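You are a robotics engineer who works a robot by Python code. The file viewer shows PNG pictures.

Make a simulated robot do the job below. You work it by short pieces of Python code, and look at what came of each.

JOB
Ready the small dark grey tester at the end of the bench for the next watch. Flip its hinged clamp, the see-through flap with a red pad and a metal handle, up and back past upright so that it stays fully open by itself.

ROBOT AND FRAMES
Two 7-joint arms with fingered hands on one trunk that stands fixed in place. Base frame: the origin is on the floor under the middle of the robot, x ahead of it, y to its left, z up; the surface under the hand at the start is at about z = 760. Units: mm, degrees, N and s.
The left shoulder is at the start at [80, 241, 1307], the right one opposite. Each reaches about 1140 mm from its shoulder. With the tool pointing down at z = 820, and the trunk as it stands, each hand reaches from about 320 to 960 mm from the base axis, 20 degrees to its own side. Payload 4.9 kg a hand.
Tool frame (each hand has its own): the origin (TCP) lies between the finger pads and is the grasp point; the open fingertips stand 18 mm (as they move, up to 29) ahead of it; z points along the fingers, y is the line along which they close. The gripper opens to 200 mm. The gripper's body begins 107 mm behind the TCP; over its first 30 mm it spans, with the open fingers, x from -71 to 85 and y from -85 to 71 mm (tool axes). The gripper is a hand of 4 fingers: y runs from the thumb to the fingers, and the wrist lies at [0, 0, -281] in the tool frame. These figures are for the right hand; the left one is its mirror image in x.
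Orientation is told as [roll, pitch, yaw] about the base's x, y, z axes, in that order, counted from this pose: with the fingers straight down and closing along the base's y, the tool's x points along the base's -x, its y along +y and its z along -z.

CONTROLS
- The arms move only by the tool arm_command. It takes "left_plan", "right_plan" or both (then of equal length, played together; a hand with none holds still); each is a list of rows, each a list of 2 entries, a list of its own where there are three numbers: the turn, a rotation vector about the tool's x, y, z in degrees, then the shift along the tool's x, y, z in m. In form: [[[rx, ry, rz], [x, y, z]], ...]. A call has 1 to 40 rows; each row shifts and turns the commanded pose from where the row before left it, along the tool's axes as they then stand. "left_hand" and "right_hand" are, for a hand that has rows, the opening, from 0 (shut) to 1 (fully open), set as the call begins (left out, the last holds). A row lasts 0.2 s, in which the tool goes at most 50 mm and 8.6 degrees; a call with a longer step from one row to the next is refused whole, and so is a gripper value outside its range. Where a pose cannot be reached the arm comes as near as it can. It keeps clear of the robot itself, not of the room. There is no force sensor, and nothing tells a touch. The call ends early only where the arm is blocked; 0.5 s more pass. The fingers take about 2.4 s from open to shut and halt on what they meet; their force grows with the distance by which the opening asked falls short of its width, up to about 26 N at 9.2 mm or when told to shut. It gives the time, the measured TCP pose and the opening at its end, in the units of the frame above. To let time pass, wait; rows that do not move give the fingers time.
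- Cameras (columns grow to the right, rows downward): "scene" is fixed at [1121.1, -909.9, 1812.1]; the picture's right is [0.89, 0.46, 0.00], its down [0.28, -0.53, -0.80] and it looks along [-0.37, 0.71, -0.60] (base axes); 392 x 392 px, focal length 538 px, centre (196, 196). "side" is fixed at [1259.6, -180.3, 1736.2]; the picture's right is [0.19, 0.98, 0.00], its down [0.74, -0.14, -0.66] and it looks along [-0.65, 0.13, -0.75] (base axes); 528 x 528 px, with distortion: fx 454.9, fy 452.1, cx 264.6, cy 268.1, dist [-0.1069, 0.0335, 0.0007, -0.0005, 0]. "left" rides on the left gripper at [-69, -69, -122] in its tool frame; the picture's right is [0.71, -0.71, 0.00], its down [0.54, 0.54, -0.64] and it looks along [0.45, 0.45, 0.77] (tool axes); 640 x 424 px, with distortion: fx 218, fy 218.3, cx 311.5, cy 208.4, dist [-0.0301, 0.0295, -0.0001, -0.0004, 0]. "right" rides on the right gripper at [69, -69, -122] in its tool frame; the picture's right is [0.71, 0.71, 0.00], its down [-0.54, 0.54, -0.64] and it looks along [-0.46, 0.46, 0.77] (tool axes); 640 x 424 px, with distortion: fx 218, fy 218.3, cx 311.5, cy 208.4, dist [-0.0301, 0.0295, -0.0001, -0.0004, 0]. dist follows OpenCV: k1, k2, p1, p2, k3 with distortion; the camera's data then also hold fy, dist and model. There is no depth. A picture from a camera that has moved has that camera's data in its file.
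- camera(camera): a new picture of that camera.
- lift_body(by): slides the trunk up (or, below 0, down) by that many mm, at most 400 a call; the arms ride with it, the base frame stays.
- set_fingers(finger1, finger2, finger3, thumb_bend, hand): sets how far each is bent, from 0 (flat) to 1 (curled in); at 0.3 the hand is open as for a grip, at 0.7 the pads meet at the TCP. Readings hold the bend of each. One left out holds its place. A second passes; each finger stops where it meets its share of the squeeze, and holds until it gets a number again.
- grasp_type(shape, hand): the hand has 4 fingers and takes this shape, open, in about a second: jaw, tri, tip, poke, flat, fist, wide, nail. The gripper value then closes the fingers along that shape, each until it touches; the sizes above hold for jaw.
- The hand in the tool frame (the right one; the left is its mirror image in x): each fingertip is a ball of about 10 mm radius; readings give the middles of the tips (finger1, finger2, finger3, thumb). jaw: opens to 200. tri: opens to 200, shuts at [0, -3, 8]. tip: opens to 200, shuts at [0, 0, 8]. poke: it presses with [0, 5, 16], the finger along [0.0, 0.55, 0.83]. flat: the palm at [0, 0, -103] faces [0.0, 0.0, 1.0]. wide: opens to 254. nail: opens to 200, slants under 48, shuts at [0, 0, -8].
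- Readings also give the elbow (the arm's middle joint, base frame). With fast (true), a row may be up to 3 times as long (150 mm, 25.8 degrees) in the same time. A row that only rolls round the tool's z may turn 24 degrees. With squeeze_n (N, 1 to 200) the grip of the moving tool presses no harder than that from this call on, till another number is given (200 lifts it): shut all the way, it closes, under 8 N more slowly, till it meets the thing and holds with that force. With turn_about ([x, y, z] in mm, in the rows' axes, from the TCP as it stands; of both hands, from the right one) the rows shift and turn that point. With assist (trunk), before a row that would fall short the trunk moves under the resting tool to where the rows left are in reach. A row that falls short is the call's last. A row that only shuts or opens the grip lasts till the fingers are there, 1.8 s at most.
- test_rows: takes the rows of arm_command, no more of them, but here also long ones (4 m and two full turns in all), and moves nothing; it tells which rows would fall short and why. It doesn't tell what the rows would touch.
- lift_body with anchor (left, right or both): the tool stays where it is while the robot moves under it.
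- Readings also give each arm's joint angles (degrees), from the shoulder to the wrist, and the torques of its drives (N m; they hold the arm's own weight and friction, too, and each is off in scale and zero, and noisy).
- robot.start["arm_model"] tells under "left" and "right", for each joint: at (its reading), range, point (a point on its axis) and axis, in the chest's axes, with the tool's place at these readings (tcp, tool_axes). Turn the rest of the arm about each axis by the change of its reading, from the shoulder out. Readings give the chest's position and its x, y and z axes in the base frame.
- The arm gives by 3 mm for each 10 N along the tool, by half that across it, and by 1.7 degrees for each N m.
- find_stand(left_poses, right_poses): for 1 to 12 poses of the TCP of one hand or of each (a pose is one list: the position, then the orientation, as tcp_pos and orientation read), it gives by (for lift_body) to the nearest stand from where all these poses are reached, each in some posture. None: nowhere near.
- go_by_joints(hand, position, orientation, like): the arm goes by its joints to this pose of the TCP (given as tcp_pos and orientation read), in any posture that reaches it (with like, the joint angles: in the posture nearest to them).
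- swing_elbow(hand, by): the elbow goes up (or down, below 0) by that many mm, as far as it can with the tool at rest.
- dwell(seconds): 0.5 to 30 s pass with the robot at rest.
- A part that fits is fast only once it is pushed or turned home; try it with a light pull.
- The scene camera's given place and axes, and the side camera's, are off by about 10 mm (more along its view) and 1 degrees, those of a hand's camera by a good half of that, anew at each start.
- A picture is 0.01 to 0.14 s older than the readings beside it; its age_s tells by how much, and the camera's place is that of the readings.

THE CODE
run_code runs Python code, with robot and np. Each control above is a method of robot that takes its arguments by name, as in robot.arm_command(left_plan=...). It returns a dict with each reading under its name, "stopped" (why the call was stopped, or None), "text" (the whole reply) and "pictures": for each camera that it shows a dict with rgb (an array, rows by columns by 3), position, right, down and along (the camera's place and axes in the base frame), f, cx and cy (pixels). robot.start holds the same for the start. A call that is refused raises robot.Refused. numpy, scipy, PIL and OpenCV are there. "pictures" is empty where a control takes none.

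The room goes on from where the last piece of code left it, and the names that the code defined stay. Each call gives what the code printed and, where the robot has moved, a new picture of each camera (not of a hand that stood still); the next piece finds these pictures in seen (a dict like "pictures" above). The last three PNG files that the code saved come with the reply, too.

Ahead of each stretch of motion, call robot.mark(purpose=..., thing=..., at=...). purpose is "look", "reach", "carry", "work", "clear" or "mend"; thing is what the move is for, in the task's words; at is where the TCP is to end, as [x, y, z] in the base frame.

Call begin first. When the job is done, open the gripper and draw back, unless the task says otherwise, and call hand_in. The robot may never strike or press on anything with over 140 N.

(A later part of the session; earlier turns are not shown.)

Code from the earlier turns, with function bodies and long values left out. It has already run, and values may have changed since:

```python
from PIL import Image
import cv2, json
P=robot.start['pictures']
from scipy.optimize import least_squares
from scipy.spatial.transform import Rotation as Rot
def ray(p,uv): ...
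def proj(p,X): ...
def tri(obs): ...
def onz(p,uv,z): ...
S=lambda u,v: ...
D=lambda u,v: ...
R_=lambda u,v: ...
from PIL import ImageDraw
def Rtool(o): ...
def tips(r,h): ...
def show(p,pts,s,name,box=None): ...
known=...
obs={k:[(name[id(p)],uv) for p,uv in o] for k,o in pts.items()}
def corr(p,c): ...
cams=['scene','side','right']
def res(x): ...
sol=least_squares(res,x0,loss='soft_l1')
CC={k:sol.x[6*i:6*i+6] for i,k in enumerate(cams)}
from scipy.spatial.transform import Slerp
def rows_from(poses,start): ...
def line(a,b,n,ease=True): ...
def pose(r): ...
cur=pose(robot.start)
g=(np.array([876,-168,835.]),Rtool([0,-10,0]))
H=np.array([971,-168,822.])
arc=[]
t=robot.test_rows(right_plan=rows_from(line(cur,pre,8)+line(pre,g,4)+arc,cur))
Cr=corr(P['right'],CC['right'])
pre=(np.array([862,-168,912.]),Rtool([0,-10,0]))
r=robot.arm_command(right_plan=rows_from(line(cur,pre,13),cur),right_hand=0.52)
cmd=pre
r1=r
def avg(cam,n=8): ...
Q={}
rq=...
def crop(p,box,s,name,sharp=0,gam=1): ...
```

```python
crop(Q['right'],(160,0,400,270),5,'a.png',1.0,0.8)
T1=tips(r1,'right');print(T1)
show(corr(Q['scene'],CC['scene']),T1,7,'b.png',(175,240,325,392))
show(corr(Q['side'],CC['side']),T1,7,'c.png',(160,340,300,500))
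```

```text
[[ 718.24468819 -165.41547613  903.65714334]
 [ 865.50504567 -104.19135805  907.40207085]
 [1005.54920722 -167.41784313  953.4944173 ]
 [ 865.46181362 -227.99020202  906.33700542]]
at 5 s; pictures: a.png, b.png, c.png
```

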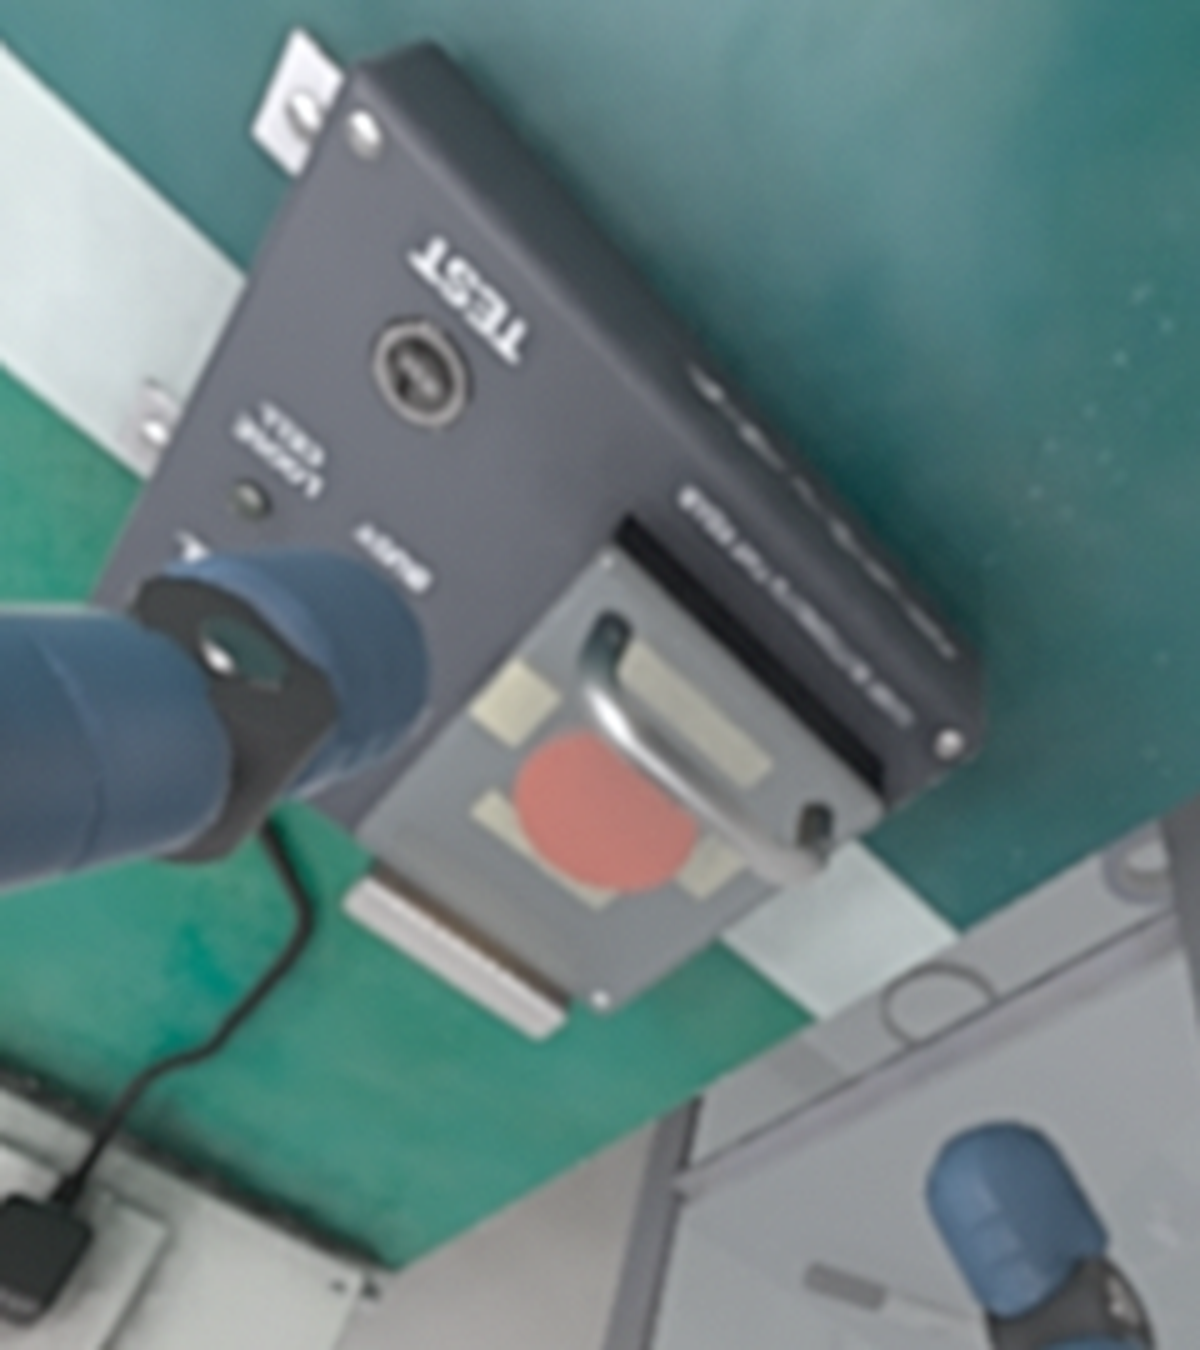

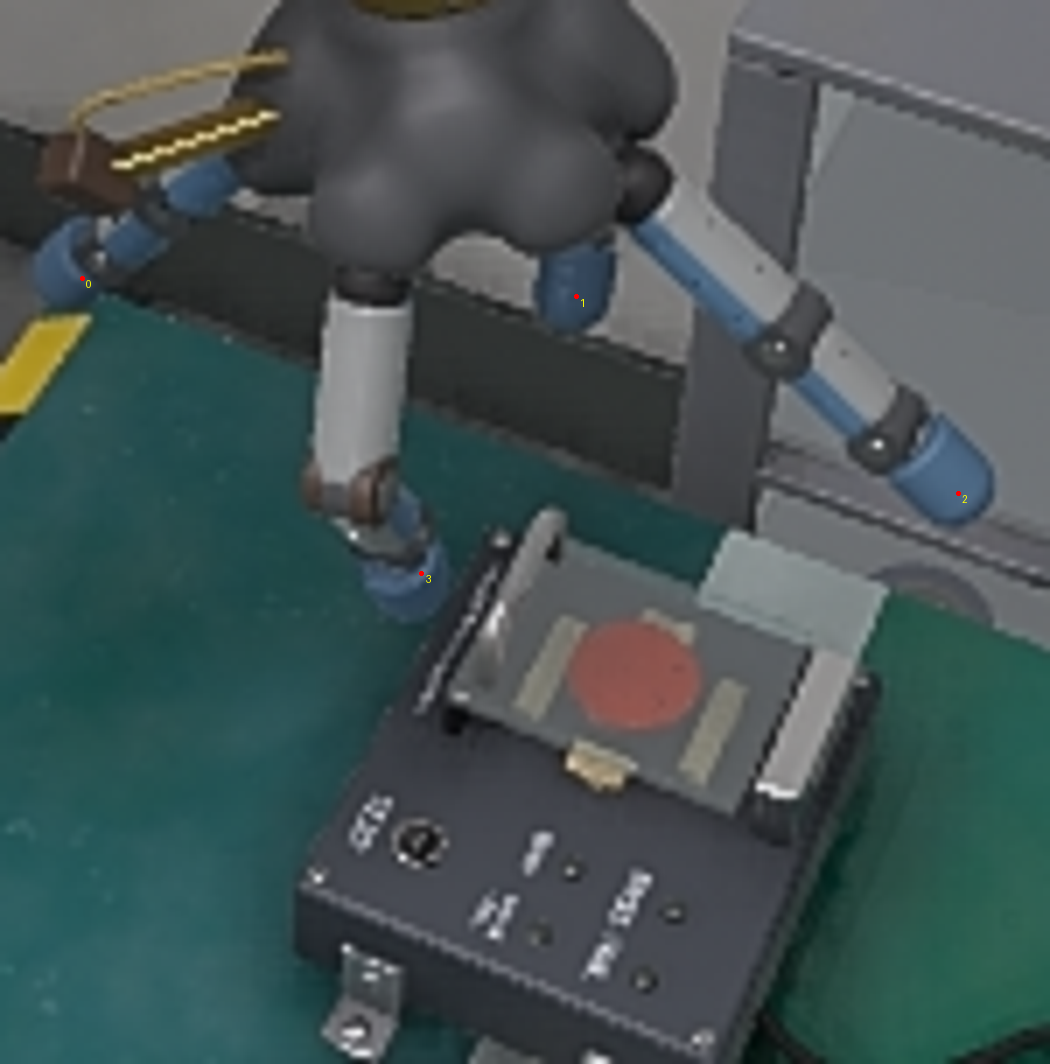

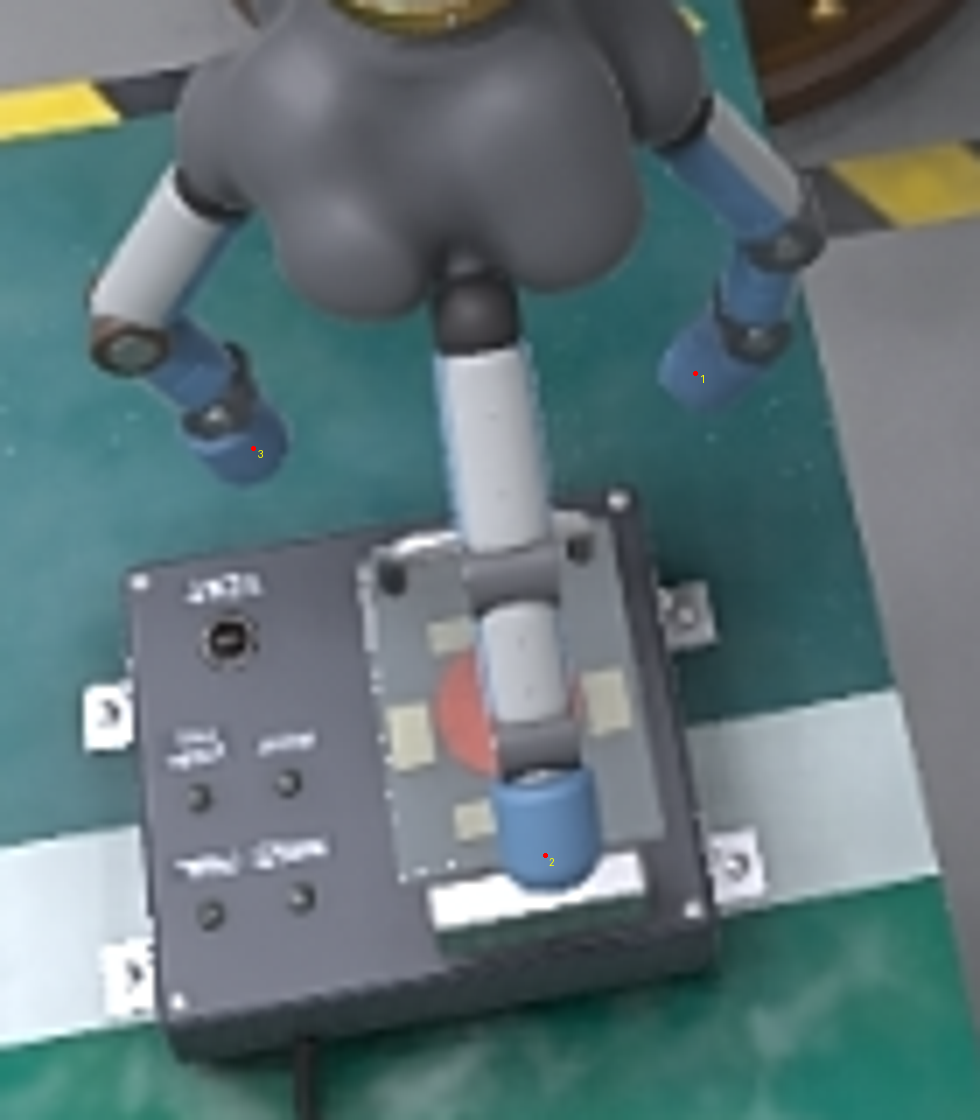

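```python
V={'scene':(P['scene'],0),'side':(P['side'],1),'right':(P['right'],2),'r1':(Q['right'],2)}
h5=lambda u,v:('r1',(160+u/5,v/5)); h8=lambda u,v:('r1',(215+u/8,90+v/8))
s9=lambda u,v:('scene',(205+u/9,292+v/9)); d8=lambda u,v:('side',(160+u/8,395+v/8)); r10=lambda u,v:('right',(260+u/10,150+v/10))
obs2={k:list(v) for k,v in obs.items() if k not in('h_r','h_l')}
for k,o in dict(A=h5(364,133),B=h5(950,744),btn=h5(421,372),foot=h5(305,113),red=h8(530,575),fl_near_r=h8(533,160),fl_far_r=h8(130,610),fl_far_l=h8(525,897),hinge_r=h8(130,702),hinge_l=h8(446,925),tape_n=h5(957,935),tape_f=h5(818,1018)).items(): obs2[k].append(o)
obs2['led']=[s9(422,735),d8(227,470),h5(250,498)]
obs2['post_r']=[s9(355,405),d8(450,222),r10(598,485),h8(542,283)]
obs2['post_l']=[s9(443,240),d8(663,187),r10(738,605),h8(866,588)]
obs2['fl_near_l']=[d8(697,152),r10(788,598),h8(972,575)]
s7=lambda u,v:(175+u/7,240+v/7); d7=lambda u,v:(160+u/7,340+v/7)
known2=known+[('scene',T1[0],s7(72,272),.8),('scene',T1[1],s7(570,296),.8),('scene',T1[2],s7(953,490),.8),('scene',T1[3],s7(412,580),.8),
('side',T1[1],d7(698,374),.6),('side',T1[2],d7(548,850),.6),('side',T1[3],d7(248,448),.6),
('r1',T1[1],(160+990/5,1182/5),2),('r1',T1[3],(160+365/5,660/5),4)]
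def bundle(V,known,obs,x0c):
    keys=list(obs)
    def res(x):
        C={k:corr(p,x[6*i:6*i+6]) for k,(p,i) in V.items()}
        X=x[18:].reshape(-1,3);r=[]
        for c,Xk,uv,s in known: r+=list((proj(C[c],Xk)[0]-uv)/s)
        for k,Xk in zip(keys,X):
            s=0.35 if k in('A','B','C','D','btn','led') else 0.8
            for c,uv in obs[k]: r+=list((proj(C[c],Xk)[0]-uv)/(s*(1.5 if c=='r1' else 1)))
            if k in('tcorner','stain','tape_n','tape_f'): r.append((Xk[2]-760)/6)
        r+=list(x[:6]/[10,10,20,1,1,1])+list(x[6:12]/[10,10,20,1,1,1])+list(x[12:18]/[4,4,8,.6,.6,.6])
        return np.array(r)
    C={k:corr(p,x0c[6*i:6*i+6]) for k,(p,i) in V.items()}
    x0=np.r_[x0c,np.concatenate([tri([(C[c],uv) for c,uv in obs[k]])[0] for k in keys])]
    s=least_squares(res,x0,loss='soft_l1')
    return s,dict(zip(keys,s.x[18:].reshape(-1,3))),{k:corr(p,s.x[6*i:6*i+6]) for k,(p,i) in V.items()}
s2,X2,C2=bundle(V,known2,obs2,sol.x[:18])
print(s2.x[:18].reshape(3,6).round(2),s2.cost)
for k,X in X2.items():print(k,X.round(1),[(c,(proj(C2[c],X)[0]-uv).round(1).tolist()) for c,uv in obs2[k]])
for c,Xk,uv,s in known2: print(c,(proj(C2[c],Xk)[0]-uv).round(1),end='; ')
```

```text
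[[-1.14  7.18  0.97 -0.84  0.5   0.29]
 [-4.44 -3.85  2.59 -0.11  0.68 -0.69]
 [ 6.94 -0.08  8.81 -0.22 -0.27  0.22]] 36.88180851235951
A [ 856.5 -271.8  805.2] [('scene', [0.3, -0.2]), ('side', [0.3, 0.2]), ('right', [-0.2, 0.2]), ('r1', [0.0, -0.7])]
B [ 856.4 -125.9  806.1] [('scene', [0.0, -0.2]), ('side', [0.0, 0.1]), ('right', [-0.1, 0.2]), ('r1', [0.0, -0.3])]
C [ 982.4 -125.9  805.8] [('scene', [-0.1, -0.1]), ('side', [-0.0, 0.1])]
D [ 981.9 -272.   806.1] [('scene', [0.1, 0.1]), ('side', [0.0, -0.1]), ('right', [0.0, 0.1])]
red [ 919.2 -168.7  819.8] [('scene', [-0.2, 0.5]), ('side', [-0.1, -0.1]), ('right', [-0.2, -0.0]), ('r1', [0.4, 0.7])]
btn [ 879.4 -247.6  805.9] [('scene', [-0.1, 0.1]), ('side', [0.1, -0.2]), ('right', [-0.3, -0.0]), ('r1', [0.0, 0.1])]
hinge_r [ 975.8 -197.9  830.5] [('scene', [-0.1, 0.5]), ('side', [-0.2, -0.2]), ('right', [-0.1, -0.1]), ('r1', [0.4, 0.9])]
hinge_l [ 976.6 -139.2  830.2] [('scene', [0.1, 0.3]), ('side', [0.0, -0.2]), ('right', [0.1, 0.1]), ('r1', [-0.1, 0.0])]
fl_near_r [ 869.7 -206.1  825.5] [('scene', [-0.4, -0.1]), ('side', [-0.3, 0.6]), ('right', [0.4, 0.2]), ('r1', [0.1, 0.1])]
fl_far_r [ 966.1 -206.1  824.3] [('scene', [-0.2, 0.1]), ('side', [-0.0, -0.0]), ('right', [-0.3, -0.3]), ('r1', [0.2, 0.6])]
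fl_far_l [ 966.9 -132.3  824. ] [('scene', [0.6, -0.6]), ('side', [-0.5, 0.3]), ('right', [1.9, -0.4]), ('r1', [-0.3, -0.3])]
foot [ 879.2 -289.8  762.8] [('scene', [-0.1, -0.0]), ('side', [0.0, -0.2]), ('right', [-0.5, -0.4]), ('r1', [0.1, 0.3])]
tcorner [652.  -50.8 759.9] [('side', [-0.1, 0.3]), ('right', [0.3, 0.1])]
cab1 [860.1  68.5 874.3] [('scene', [-0.1, -0.1]), ('side', [-0.0, 0.1])]
cab2 [862.1 452.  881.3] [('scene', [-0.2, -0.2]), ('side', [-0.0, 0.2])]
stain [ 731.7 -375.3  758.7] [('side', [-0.7, 0.3]), ('right', [0.7, 0.2])]
tape_n [914.5 -50.1 761.1] [('scene', [-0.0, 0.2]), ('side', [0.2, -0.3]), ('right', [-0.5, -0.3]), ('r1', [0.1, 0.2])]
tape_f [972.7 -49.7 761.7] [('scene', [0.0, 0.4]), ('side', [-0.2, 0.0]), ('r1', [0.7, 0.5])]
w1 [ 983.  -446.   769.8] [('side', [-0.7, 0.2]), ('right', [1.0, 0.2])]
led [ 925.  -260.8  805.6] [('scene', [-0.1, -0.0]), ('side', [0.0, 0.0]), ('r1', [-0.0, -0.0])]
post_r [ 879.1 -196.6  828.2] [('scene', [-0.2, -0.2]), ('side', [-0.1, 0.2]), ('right', [0.0, -0.3]), ('r1', [-0.0, 0.3])]
post_l [ 879.7 -141.   829.4] [('scene', [-0.2, 0.1]), ('side', [0.0, 0.1]), ('right', [0.1, -0.4]), ('r1', [-0.1, 0.6])]
fl_near_l [ 870.1 -131.   825. ] [('side', [-0.2, 0.1]), ('right', [0.1, -0.7]), ('r1', [0.1, 0.7])]
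scene [0.5 0.3]; scene [-1.7  0.6]; scene [ 0.3 -0.7]; scene [-0.7 -0.3]; scene [-0.4  0.2]; scene [0.6 0.5]; scene [ 0.5 -0.3]; scene [-0.1 -0.4]; scene [-3.1 -4.8]; side [-2.5  0.7]; side [ 0.2 -0.4]; side [1.2 0.2]; side [-0.4 -0.5]; side [-0.3 -0. ]; side [1.5 0. ]; side [ 1.1 -4. ]; right [-2.3 -4.2]; right [ 4.3 -4.7]; scene [0.8 0.8]; scene [0.2 0.2]; scene [-0.1  0.6]; scene [ 0.6 -1. ]; side [-0.3 -0.6]; side [-0.2  0.2]; side [ 1.  -0.5]; r1 [-0.7  0.8]; r1 [-5.1  3.9];
at 5 s; pictures: none, as the robot has not moved
```

```python
print(robot.test_rows(right_plan=[[[0,0,0],[0,0,0]]])['text'])
print(robot.test_rows(right_plan=[[[0,0,45],[0.1,0,0]]])['text'])
print(cmd[0]+cmd[1]@[100,0,0], cmd[0]+cmd[1]@[70.7,70.7,0])
def overlay(p,polys,box,s,name,sharp=1.0,gam=.8):
    crop(p,box,s,name,sharp,gam);im=Image.open(name);d=ImageDraw.Draw(im)
    for pl,col in polys:
        uv=(proj(p,np.array(pl,float))-box[:2])*s
        d.line([tuple(x) for x in uv],fill=col,width=1)
    im.save(name)
def bow(top=851,rc=10,x=879.4,yc=-168.7,hw=28,z0=827):
    L=[[x,yc-hw,z0]]
    for a in np.linspace(0,np.pi/2,6):L.append([x,yc-hw+rc-rc*np.cos(a),top-rc+rc*np.sin(a)])
    for a in np.linspace(np.pi/2,0,6):L.append([x,yc+hw-rc+rc*np.cos(a),top-rc+rc*np.sin(a)])
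    L.append([x,yc+hw,z0]);return L
def rect(x0,x1,y0,y1,z):return [[x0,y0,z],[x1,y0,z],[x1,y1,z],[x0,y1,z],[x0,y0,z]]
polys=[(bow(),'yellow'),(rect(869.7,967,-206.2,-131.2,825),'cyan'),(rect(971,982,-198,-139,830.4),'red'),([[971,-198,830],[971,-198,805],[982,-198,805],[982,-198,830]],'red')]
overlay(C2['r1'],polys,(215,90,365,220),8,'a.png')
overlay(corr(Q['scene'],s2.x[:6]),polys,(230,305,310,370),14,'b.png',0,.7)
overlay(C2['side'],polys,(200,400,270,485),12,'c.png',0,1)
```

```text
every row is in reach
right fingertips at the last pose, as now bent (base frame): [[717.0, -168.0, 901.0], [864.0, -106.0, 905.0], [1004.0, -168.0, 953.0], [864.0, -230.0, 905.0]]
every row is in reach
right fingertips at the last pose, as now bent (base frame): [[660.0, -64.0, 891.0], [809.0, -124.0, 896.0], [863.0, -271.0, 928.0], [723.0, -212.0, 880.0]]
[ 763.5192247  -168.          894.63518223] [792.37409186 -97.3        899.72307384]
at 5 s; pictures: scene, side, a.png, b.png, c.png
```

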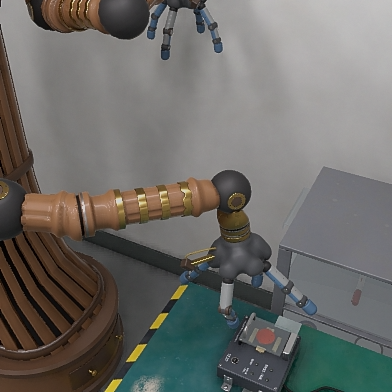

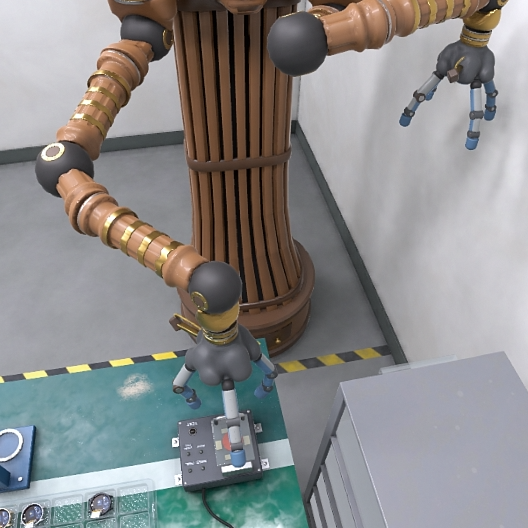

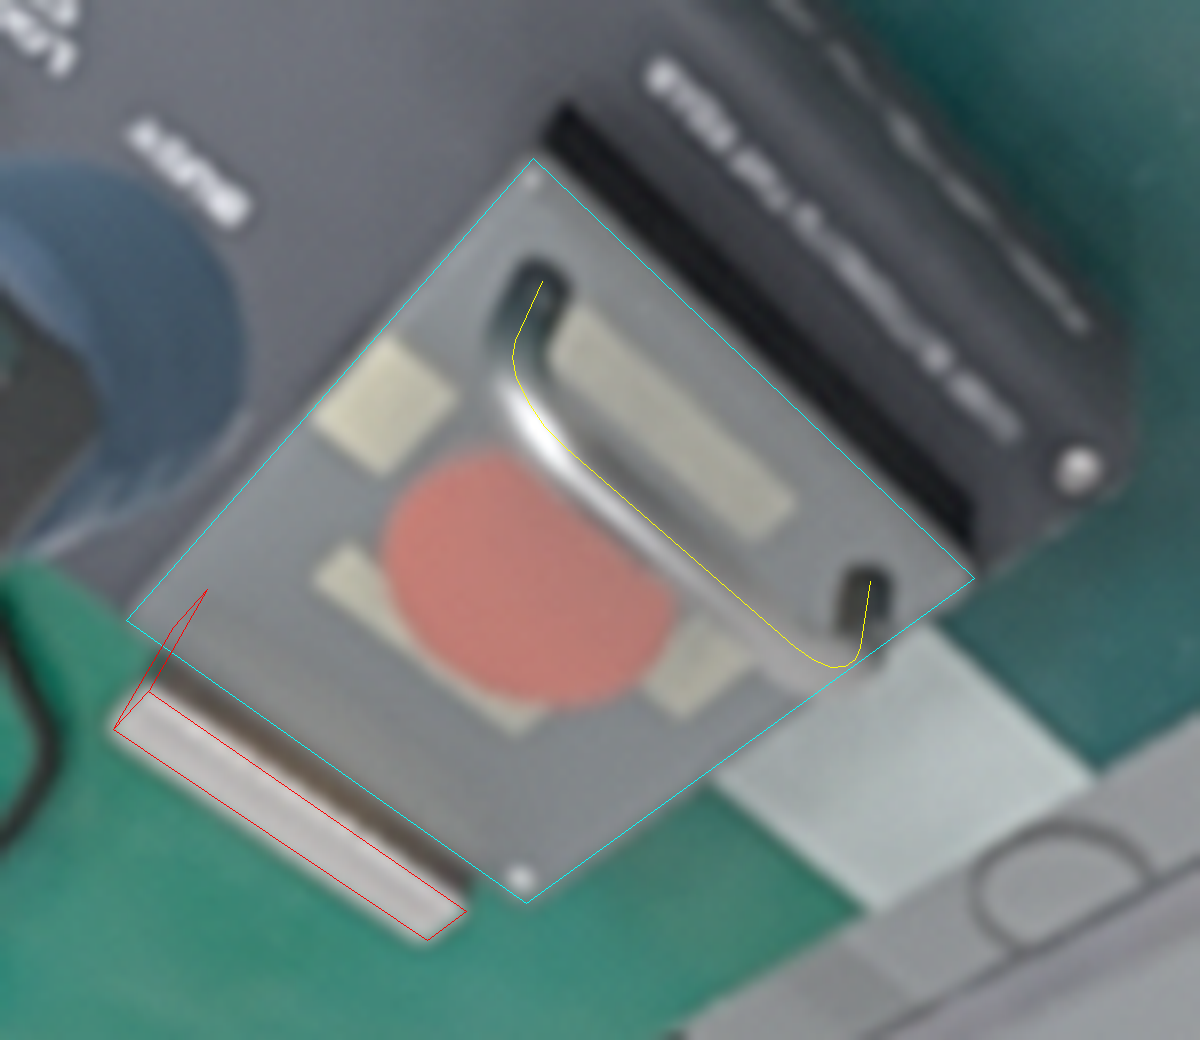

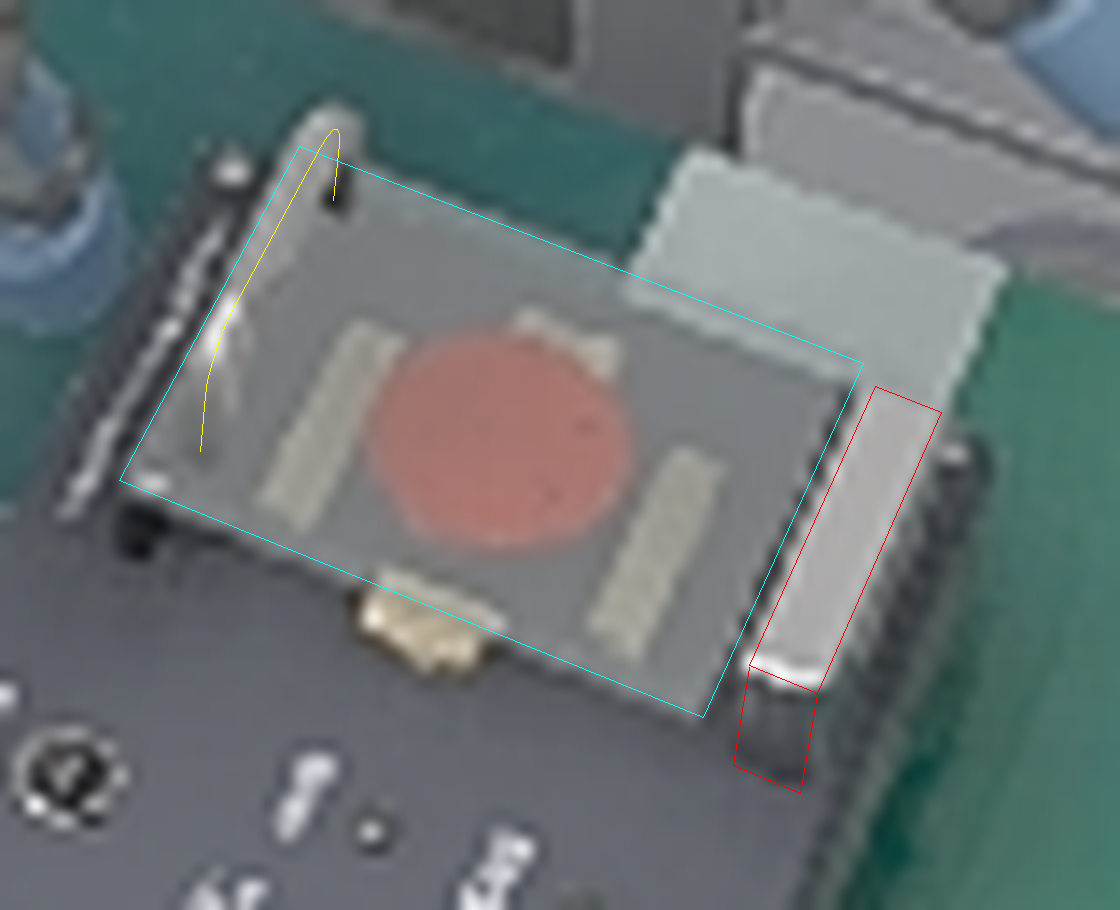

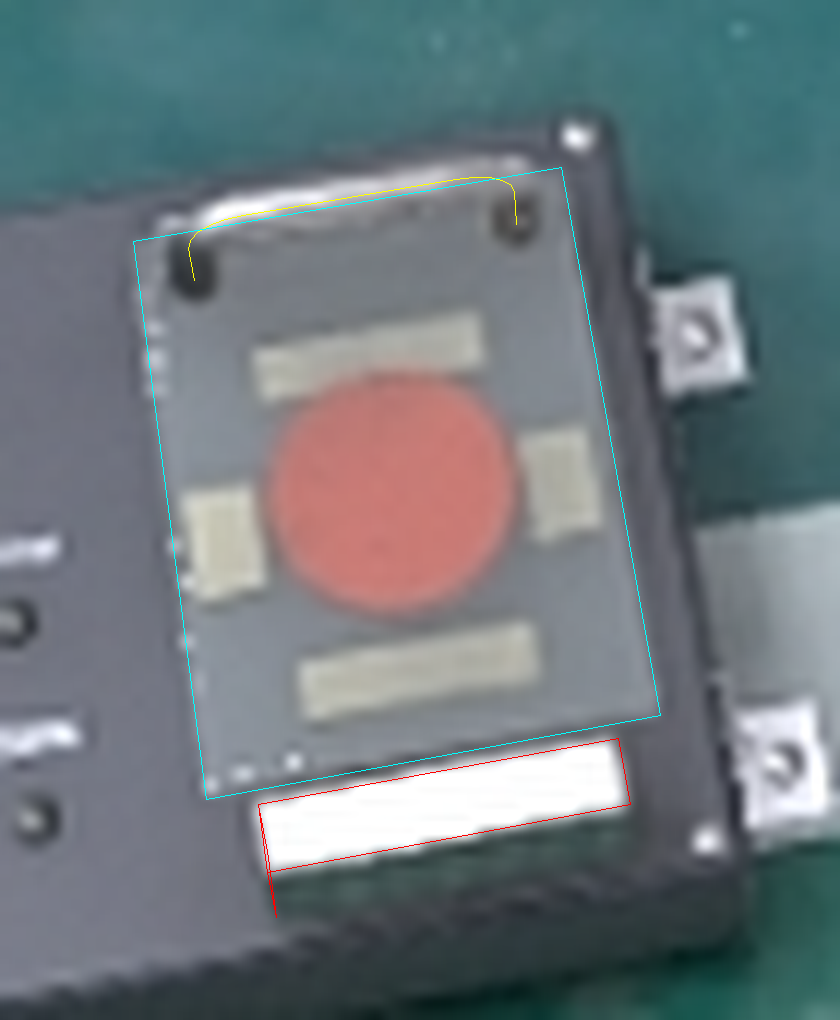

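```python
def at(pt,al):
    R=Rtool([0,-al,0]);return (np.array(pt,float)-8*R[:,2],R)
cmd=(np.array([863.6,-166.6,914.0]),cmd[1])
G=np.array([879.4,-168.7,839.5])
g=at(G,14)
robot.mark(purpose='reach',thing="the clamp's metal handle",at=g[0].round(1).tolist())
r=robot.arm_command(right_plan=rows_from(line(cmd,g,7),cmd),right_hand=0.43);cmd=g;r2=r
print(r['text']);print(tips(r,'right').round(1))
Q2={c:avg(c,5)[0] for c in cams}
def cc(p,c): return corr(p,s2.x[6*cams.index(c):6*cams.index(c)+6])
T=tips(r,'right')
polys=[(bow(852),'yellow'),(rect(869.7,967,-206.2,-131.2,825),'cyan'),([T[1],T[3]],'red')]
overlay(cc(Q2['right'],'right'),polys,(170,100,430,320),5,'a.png')
overlay(cc(Q2['scene'],'scene'),polys,(210,280,320,380),10,'b.png',0,.7)
overlay(cc(Q2['side'],'side'),polys,(170,380,290,495),9,'c.png',0,1)
```

```text
t: 6.5
left_tcp_pos: [396.6, 438.2, 1197.1]
left_orientation: [0.1, 0.1, 0.0]
left_finger_gap: 199.8
left_shape: jaw
left_bend: [0.3, 0.3, 0.3, 0.3]
left_fingertips: [[-109.6, 0.2, 7.8], [0.4, 110.2, 7.7], [109.7, 0.0, 8.0], [-0.6, -109.6, 8.3]]
left_joint angles: [-33.3, 102.1, 67.8, 135.2, -114.1, -96.4, -15.6]
left_joint torques: [0.15, 22.32, -12.56, -7.05, 0.28, 0.04, 0.05]
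left_elbow: [464.6, 35.8, 1416.8]
right_tcp_pos: [876.6, -169.3, 845.5]
right_orientation: [0.1, -13.9, -0.2]
right_finger_gap: 85.1
right_shape: tip
right_bend: [0.0, 0.53, 0.0, 0.53]
right_fingertips: [[145.6, 0.0, -14.1], [-0.6, 52.6, 7.4], [-146.1, -0.1, -12.9], [0.2, -52.5, 7.7]]
right_joint angles: [29.3, 73.2, -90.5, 70.5, 64.4, -73.6, -45.8]
right_joint torques: [-1.46, 33.68, 16.11, 5.66, 0.07, 0.5, -0.14]
right_elbow: [471.6, -413.3, 1175.7]
right joints allow a turn about the tool's z of: [240.0, -130.0]
trunk travel left (down, up): [-325.0, 515.0]
chest position: [8.1, -1.1, 1305.9]
chest axes: [[1.0, 0.0, -0.0052], [0.0, 1.0, 0.0005], [0.0052, -0.0005, 1.0]]
[[ 731.9 -168.8  824.2]
 [ 879.1 -116.7  838.5]
 [1015.3 -169.9  893.1]
 [ 878.1 -221.8  837.9]]
at 7 s; pictures: scene, right, side, a.png, b.png, c.png
```

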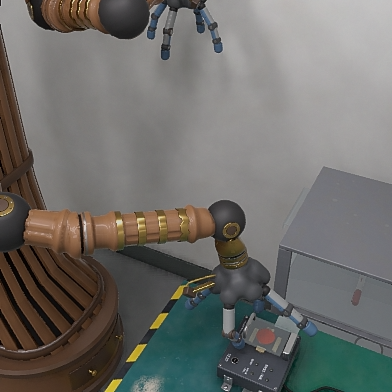

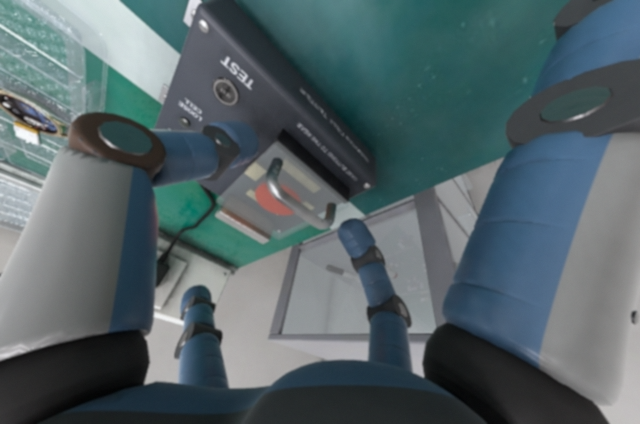

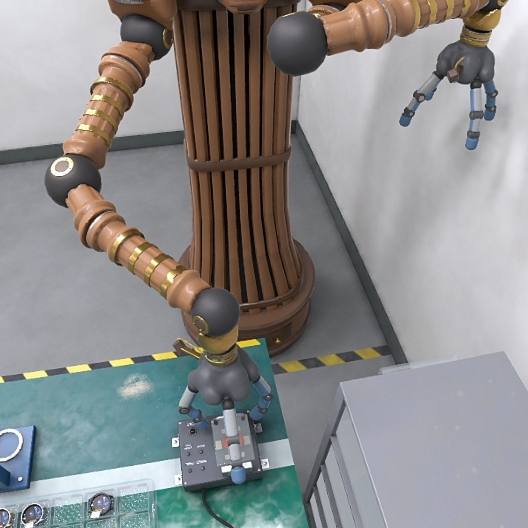

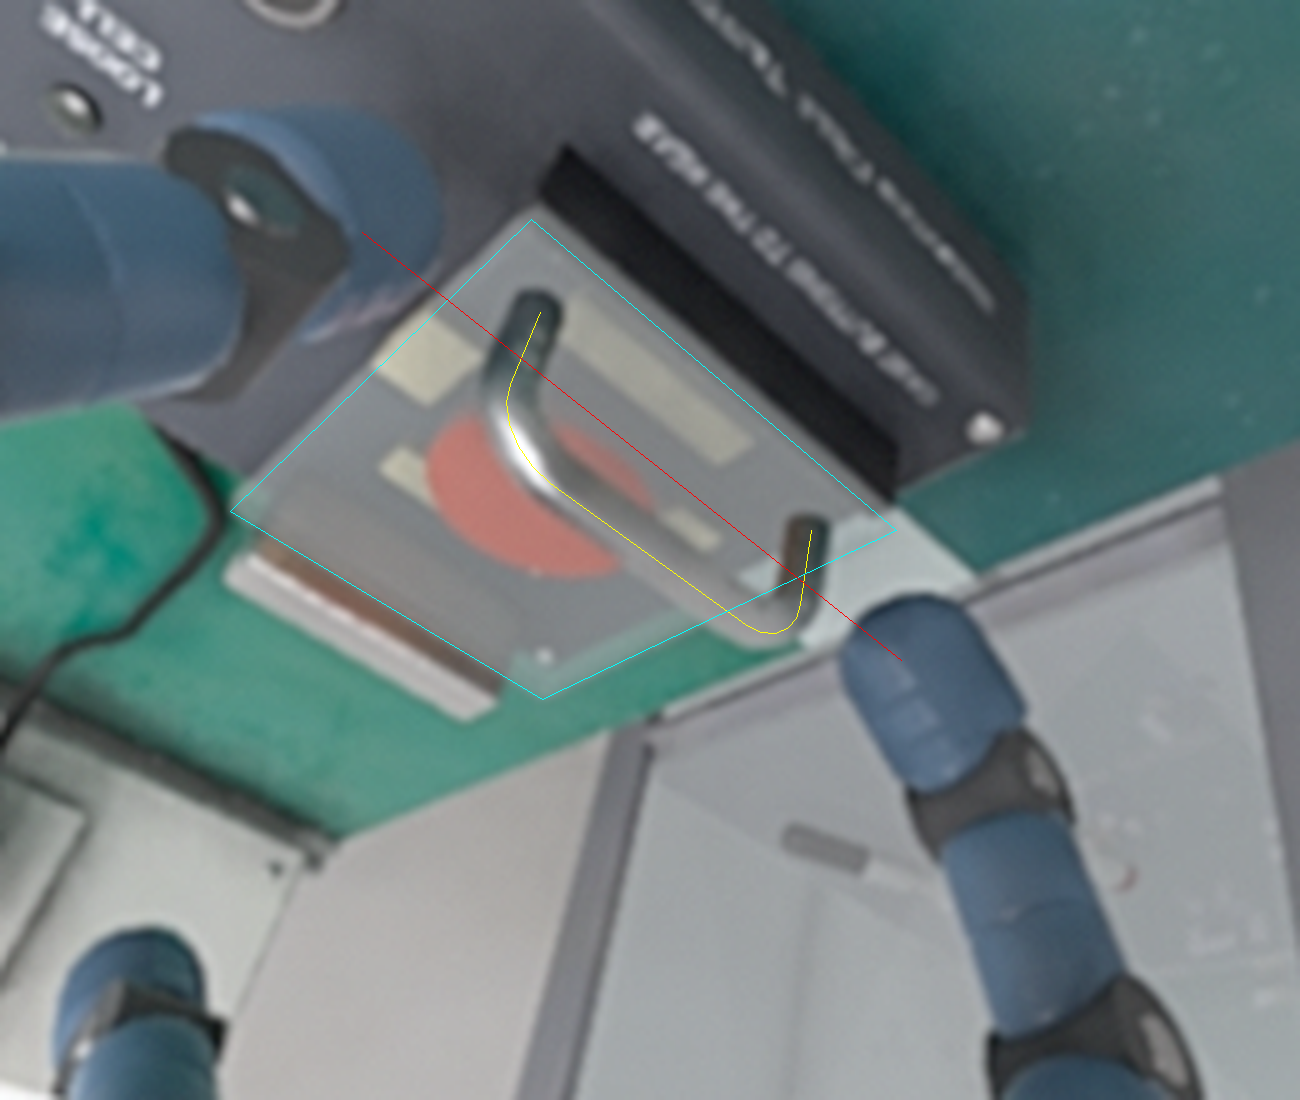

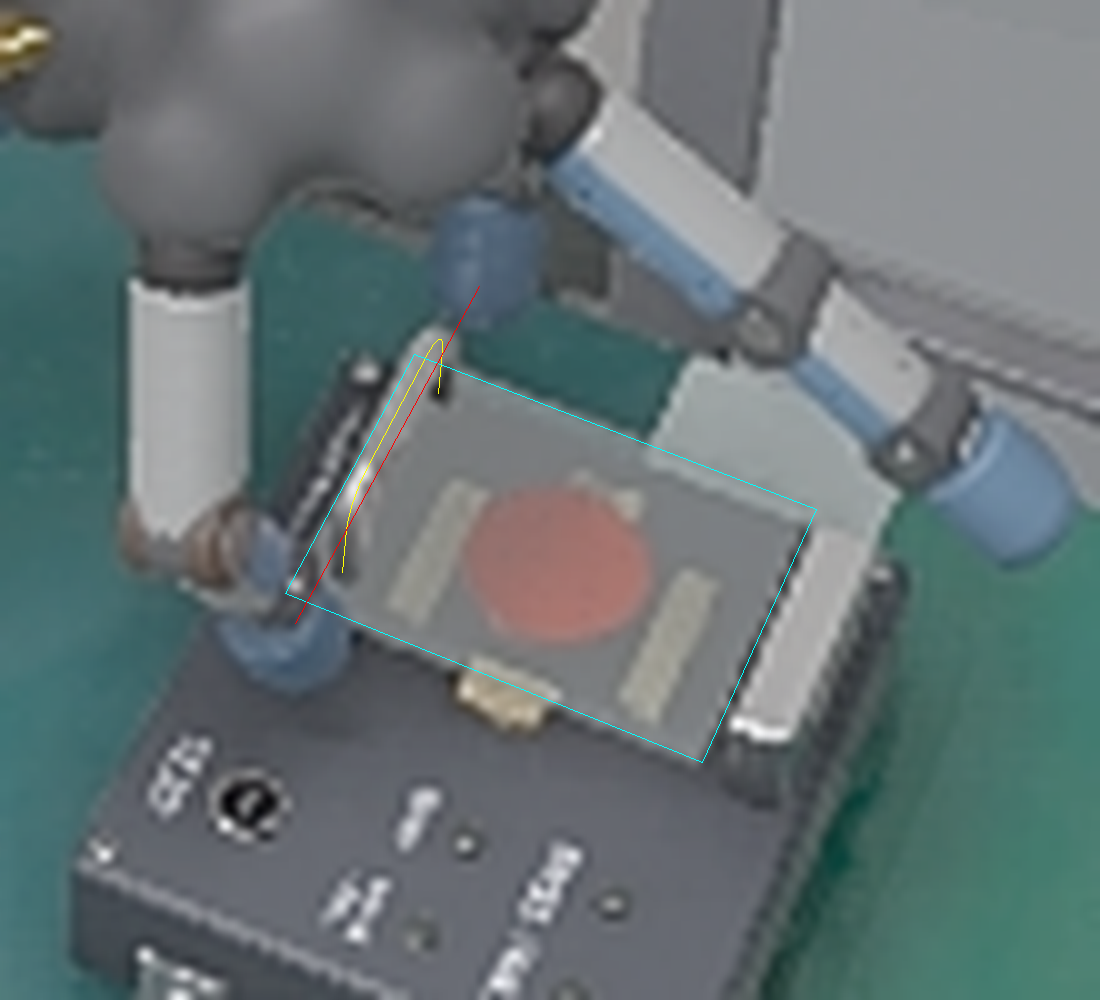

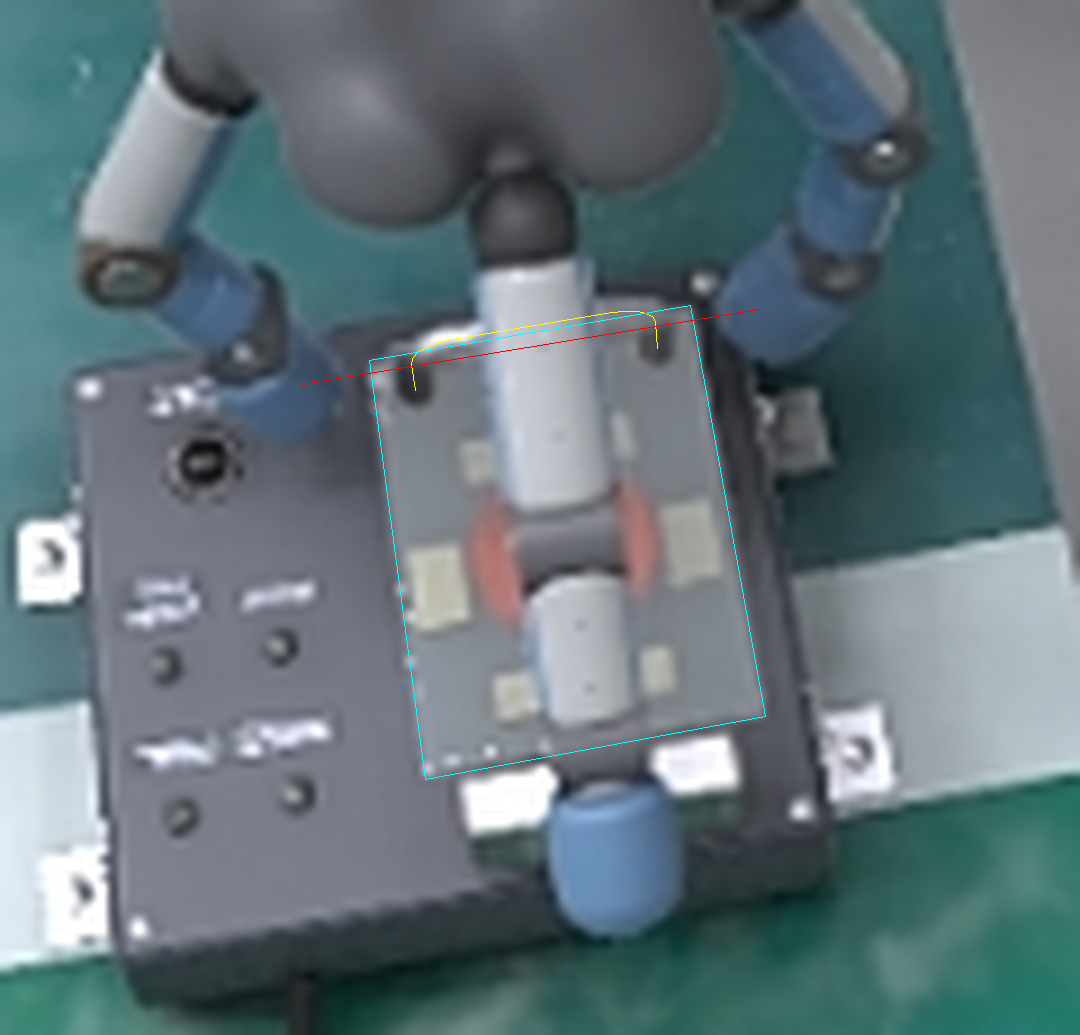

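```python
cmd=(np.array(r2['right_tcp_pos']),cmd[1])
g=at([879.2,-168.9,839.5],14)
rows=rows_from([g],cmd)+[[[0,0,0],[0,0,0]]]*3
r=robot.arm_command(right_plan=rows,right_hand=0.0,squeeze_n=8);cmd=g;r3=r
print(r['text']);print(tips(r,'right').round(1))
p=avg('right',4)[0];T=tips(r,'right')
overlay(cc(p,'right'),[(bow(852),'yellow'),([T[1],T[3]],'red')],(170,100,430,320),5,'a.png')
```

```text
t: 7.8
left_tcp_pos: [396.5, 438.0, 1197.2]
left_orientation: [0.1, 0.1, 0.0]
left_finger_gap: 199.8
left_shape: jaw
left_bend: [0.3, 0.3, 0.3, 0.3]
left_fingertips: [[-109.6, 0.2, 7.8], [0.4, 110.2, 7.7], [109.7, 0.0, 8.0], [-0.6, -109.6, 8.3]]
left_joint angles: [-33.3, 102.1, 67.8, 135.2, -114.1, -96.4, -15.6]
left_joint torques: [-0.22, 21.81, -13.12, -6.86, 0.26, 0.08, 0.11]
left_elbow: [464.6, 35.8, 1416.8]
right_tcp_pos: [877.8, -169.9, 847.7]
right_orientation: [0.1, -13.9, -0.2]
right_finger_gap: 59.0
right_shape: tip
right_bend: [0.0, 0.58, 0.0, 0.58]
right_fingertips: [[145.6, 0.0, -14.1], [0.2, 38.9, 9.0], [-146.1, -0.1, -12.9], [0.0, -41.3, 7.9]]
right_joint angles: [29.3, 73.3, -90.4, 70.5, 64.5, -73.7, -45.8]
right_joint torques: [-0.92, 33.45, 15.03, 5.43, 0.01, 0.26, -0.1]
right_elbow: [472.8, -413.1, 1174.5]
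right joints allow a turn about the tool's z of: [240.0, -130.0]
trunk travel left (down, up): [-325.0, 515.0]
chest position: [8.0, -1.3, 1305.9]
chest axes: [[1.0, -0.0001, -0.0051], [0.0001, 1.0, 0.0007], [0.0051, -0.0007, 1.0]]
[[ 733.1 -169.4  826.4]
 [ 879.9 -131.   839. ]
 [1016.5 -170.5  895.3]
 [ 879.6 -211.2  840. ]]
at 8 s; pictures: scene, right, side, a.png
```

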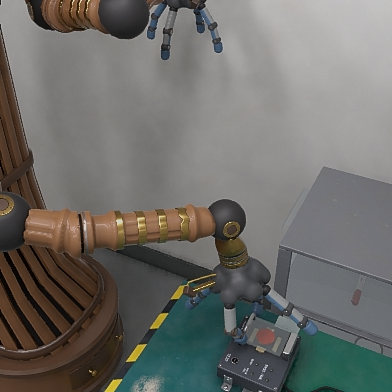

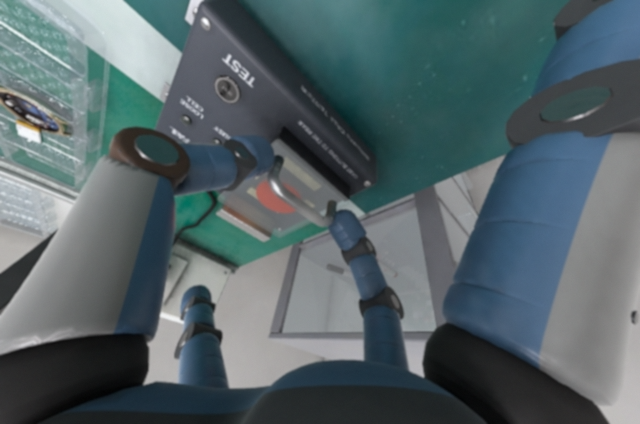

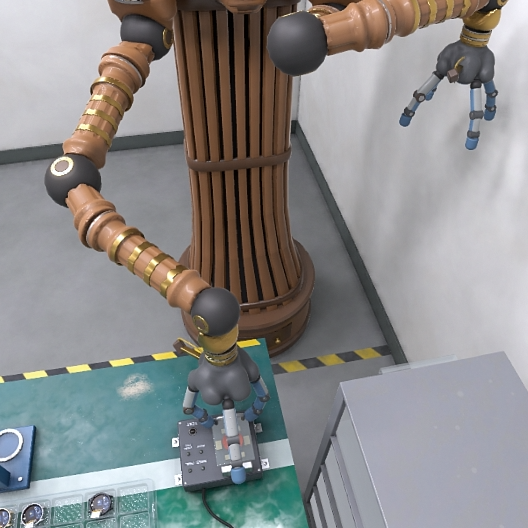

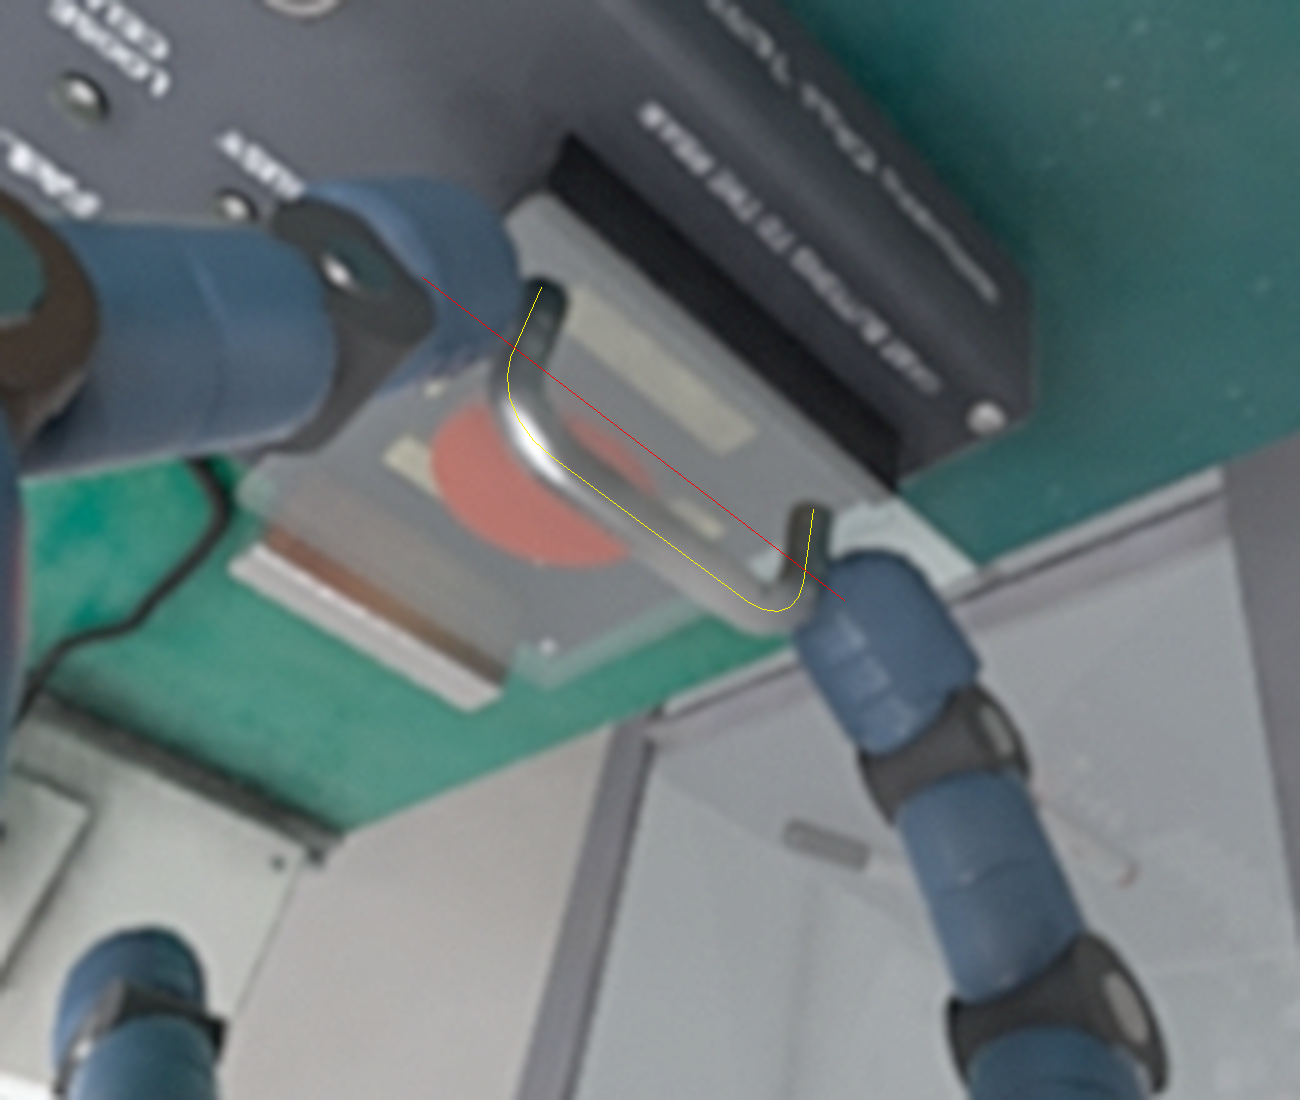

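```python
G=np.array([879.2,-168.9,839.5]);H=np.array([968.0,-168.9,824.5])
def rotH(X,th,H): return H+Rot.from_euler('y',th,degrees=True).apply(np.array(X,float)-H)
def arcpose(th,H): return at(rotH(G,th,H),14+14*(max(th,0)/110)**1.5)
ths=[2,6,11,17,23,29,35,40,43.5,45]
ps=[arcpose(t,H) for t in ths]
robot.mark(purpose='work',thing='hinged clamp of the tester',at=arcpose(105,H)[0].round(1).tolist())
r=robot.arm_command(right_plan=rows_from(ps,cmd));cmd=ps[-1];r4=r
print(r['text']);print(cmd[0],tips(r,'right').round(1))
def views(r,th,H,n=5):
    Q={c:avg(c,n)[0] for c in cams};T=tips(r,'right')
    polys=[(rotH(bow(852),th,H),'yellow'),(rotH(rect(869.7,967,-206.2,-131.2,825),th,H),'cyan'),([T[1],T[3]],'red')]
    overlay(cc(Q['right'],'right'),polys,(150,70,410,300),5,'a.png')
    overlay(cc(Q['scene'],'scene'),polys,(225,270,335,380),10,'b.png',0,.7)
    overlay(cc(Q['side'],'side'),polys,(175,390,295,505),9,'c.png',0,1)
    return Q
Q4=views(r,45,H)
```

```text
t: 10.2
left_tcp_pos: [396.5, 438.3, 1197.2]
left_orientation: [0.1, 0.1, 0.0]
left_finger_gap: 199.8
left_shape: jaw
left_bend: [0.3, 0.3, 0.3, 0.3]
left_fingertips: [[-109.6, 0.2, 7.8], [0.4, 110.2, 7.7], [109.7, 0.0, 8.0], [-0.6, -109.6, 8.3]]
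left_joint angles: [-33.4, 102.2, 67.6, 135.1, -114.4, -96.5, -15.6]
left_joint torques: [-0.58, 21.9, -12.38, -7.12, 0.26, 0.02, 0.14]
left_elbow: [464.1, 36.4, 1413.3]
right_tcp_pos: [912.5, -170.3, 906.6]
right_orientation: [0.0, -17.5, -0.3]
right_finger_gap: 57.5
right_shape: tip
right_bend: [0.26, 0.59, 0.26, 0.58]
right_fingertips: [[115.3, 0.3, 7.3], [1.0, 37.9, 7.7], [-116.0, -0.1, 6.2], [-0.3, -38.7, 8.5]]
right_joint angles: [27.9, 77.3, -88.1, 68.8, 65.2, -74.0, -46.7]
right_joint torques: [-1.4, 36.39, 16.66, 5.5, -0.33, 0.71, 0.06]
right_elbow: [484.2, -410.3, 1206.8]
right joints allow a turn about the tool's z of: [280.0, -120.0]
trunk travel left (down, up): [-325.0, 515.0]
chest position: [7.2, -1.4, 1305.5]
chest axes: [[1.0, 0.0002, -0.0051], [-0.0002, 1.0, 0.0005], [0.0051, -0.0005, 1.0]]
[ 913.38815377 -168.9         905.52053738] [[ 804.7 -169.4  865. ]
 [ 914.1 -132.4  899. ]
 [1025.  -171.   935.6]
 [ 915.1 -209.   898.6]]
at 10 s; pictures: scene, right, side, a.png, b.png, c.png
```

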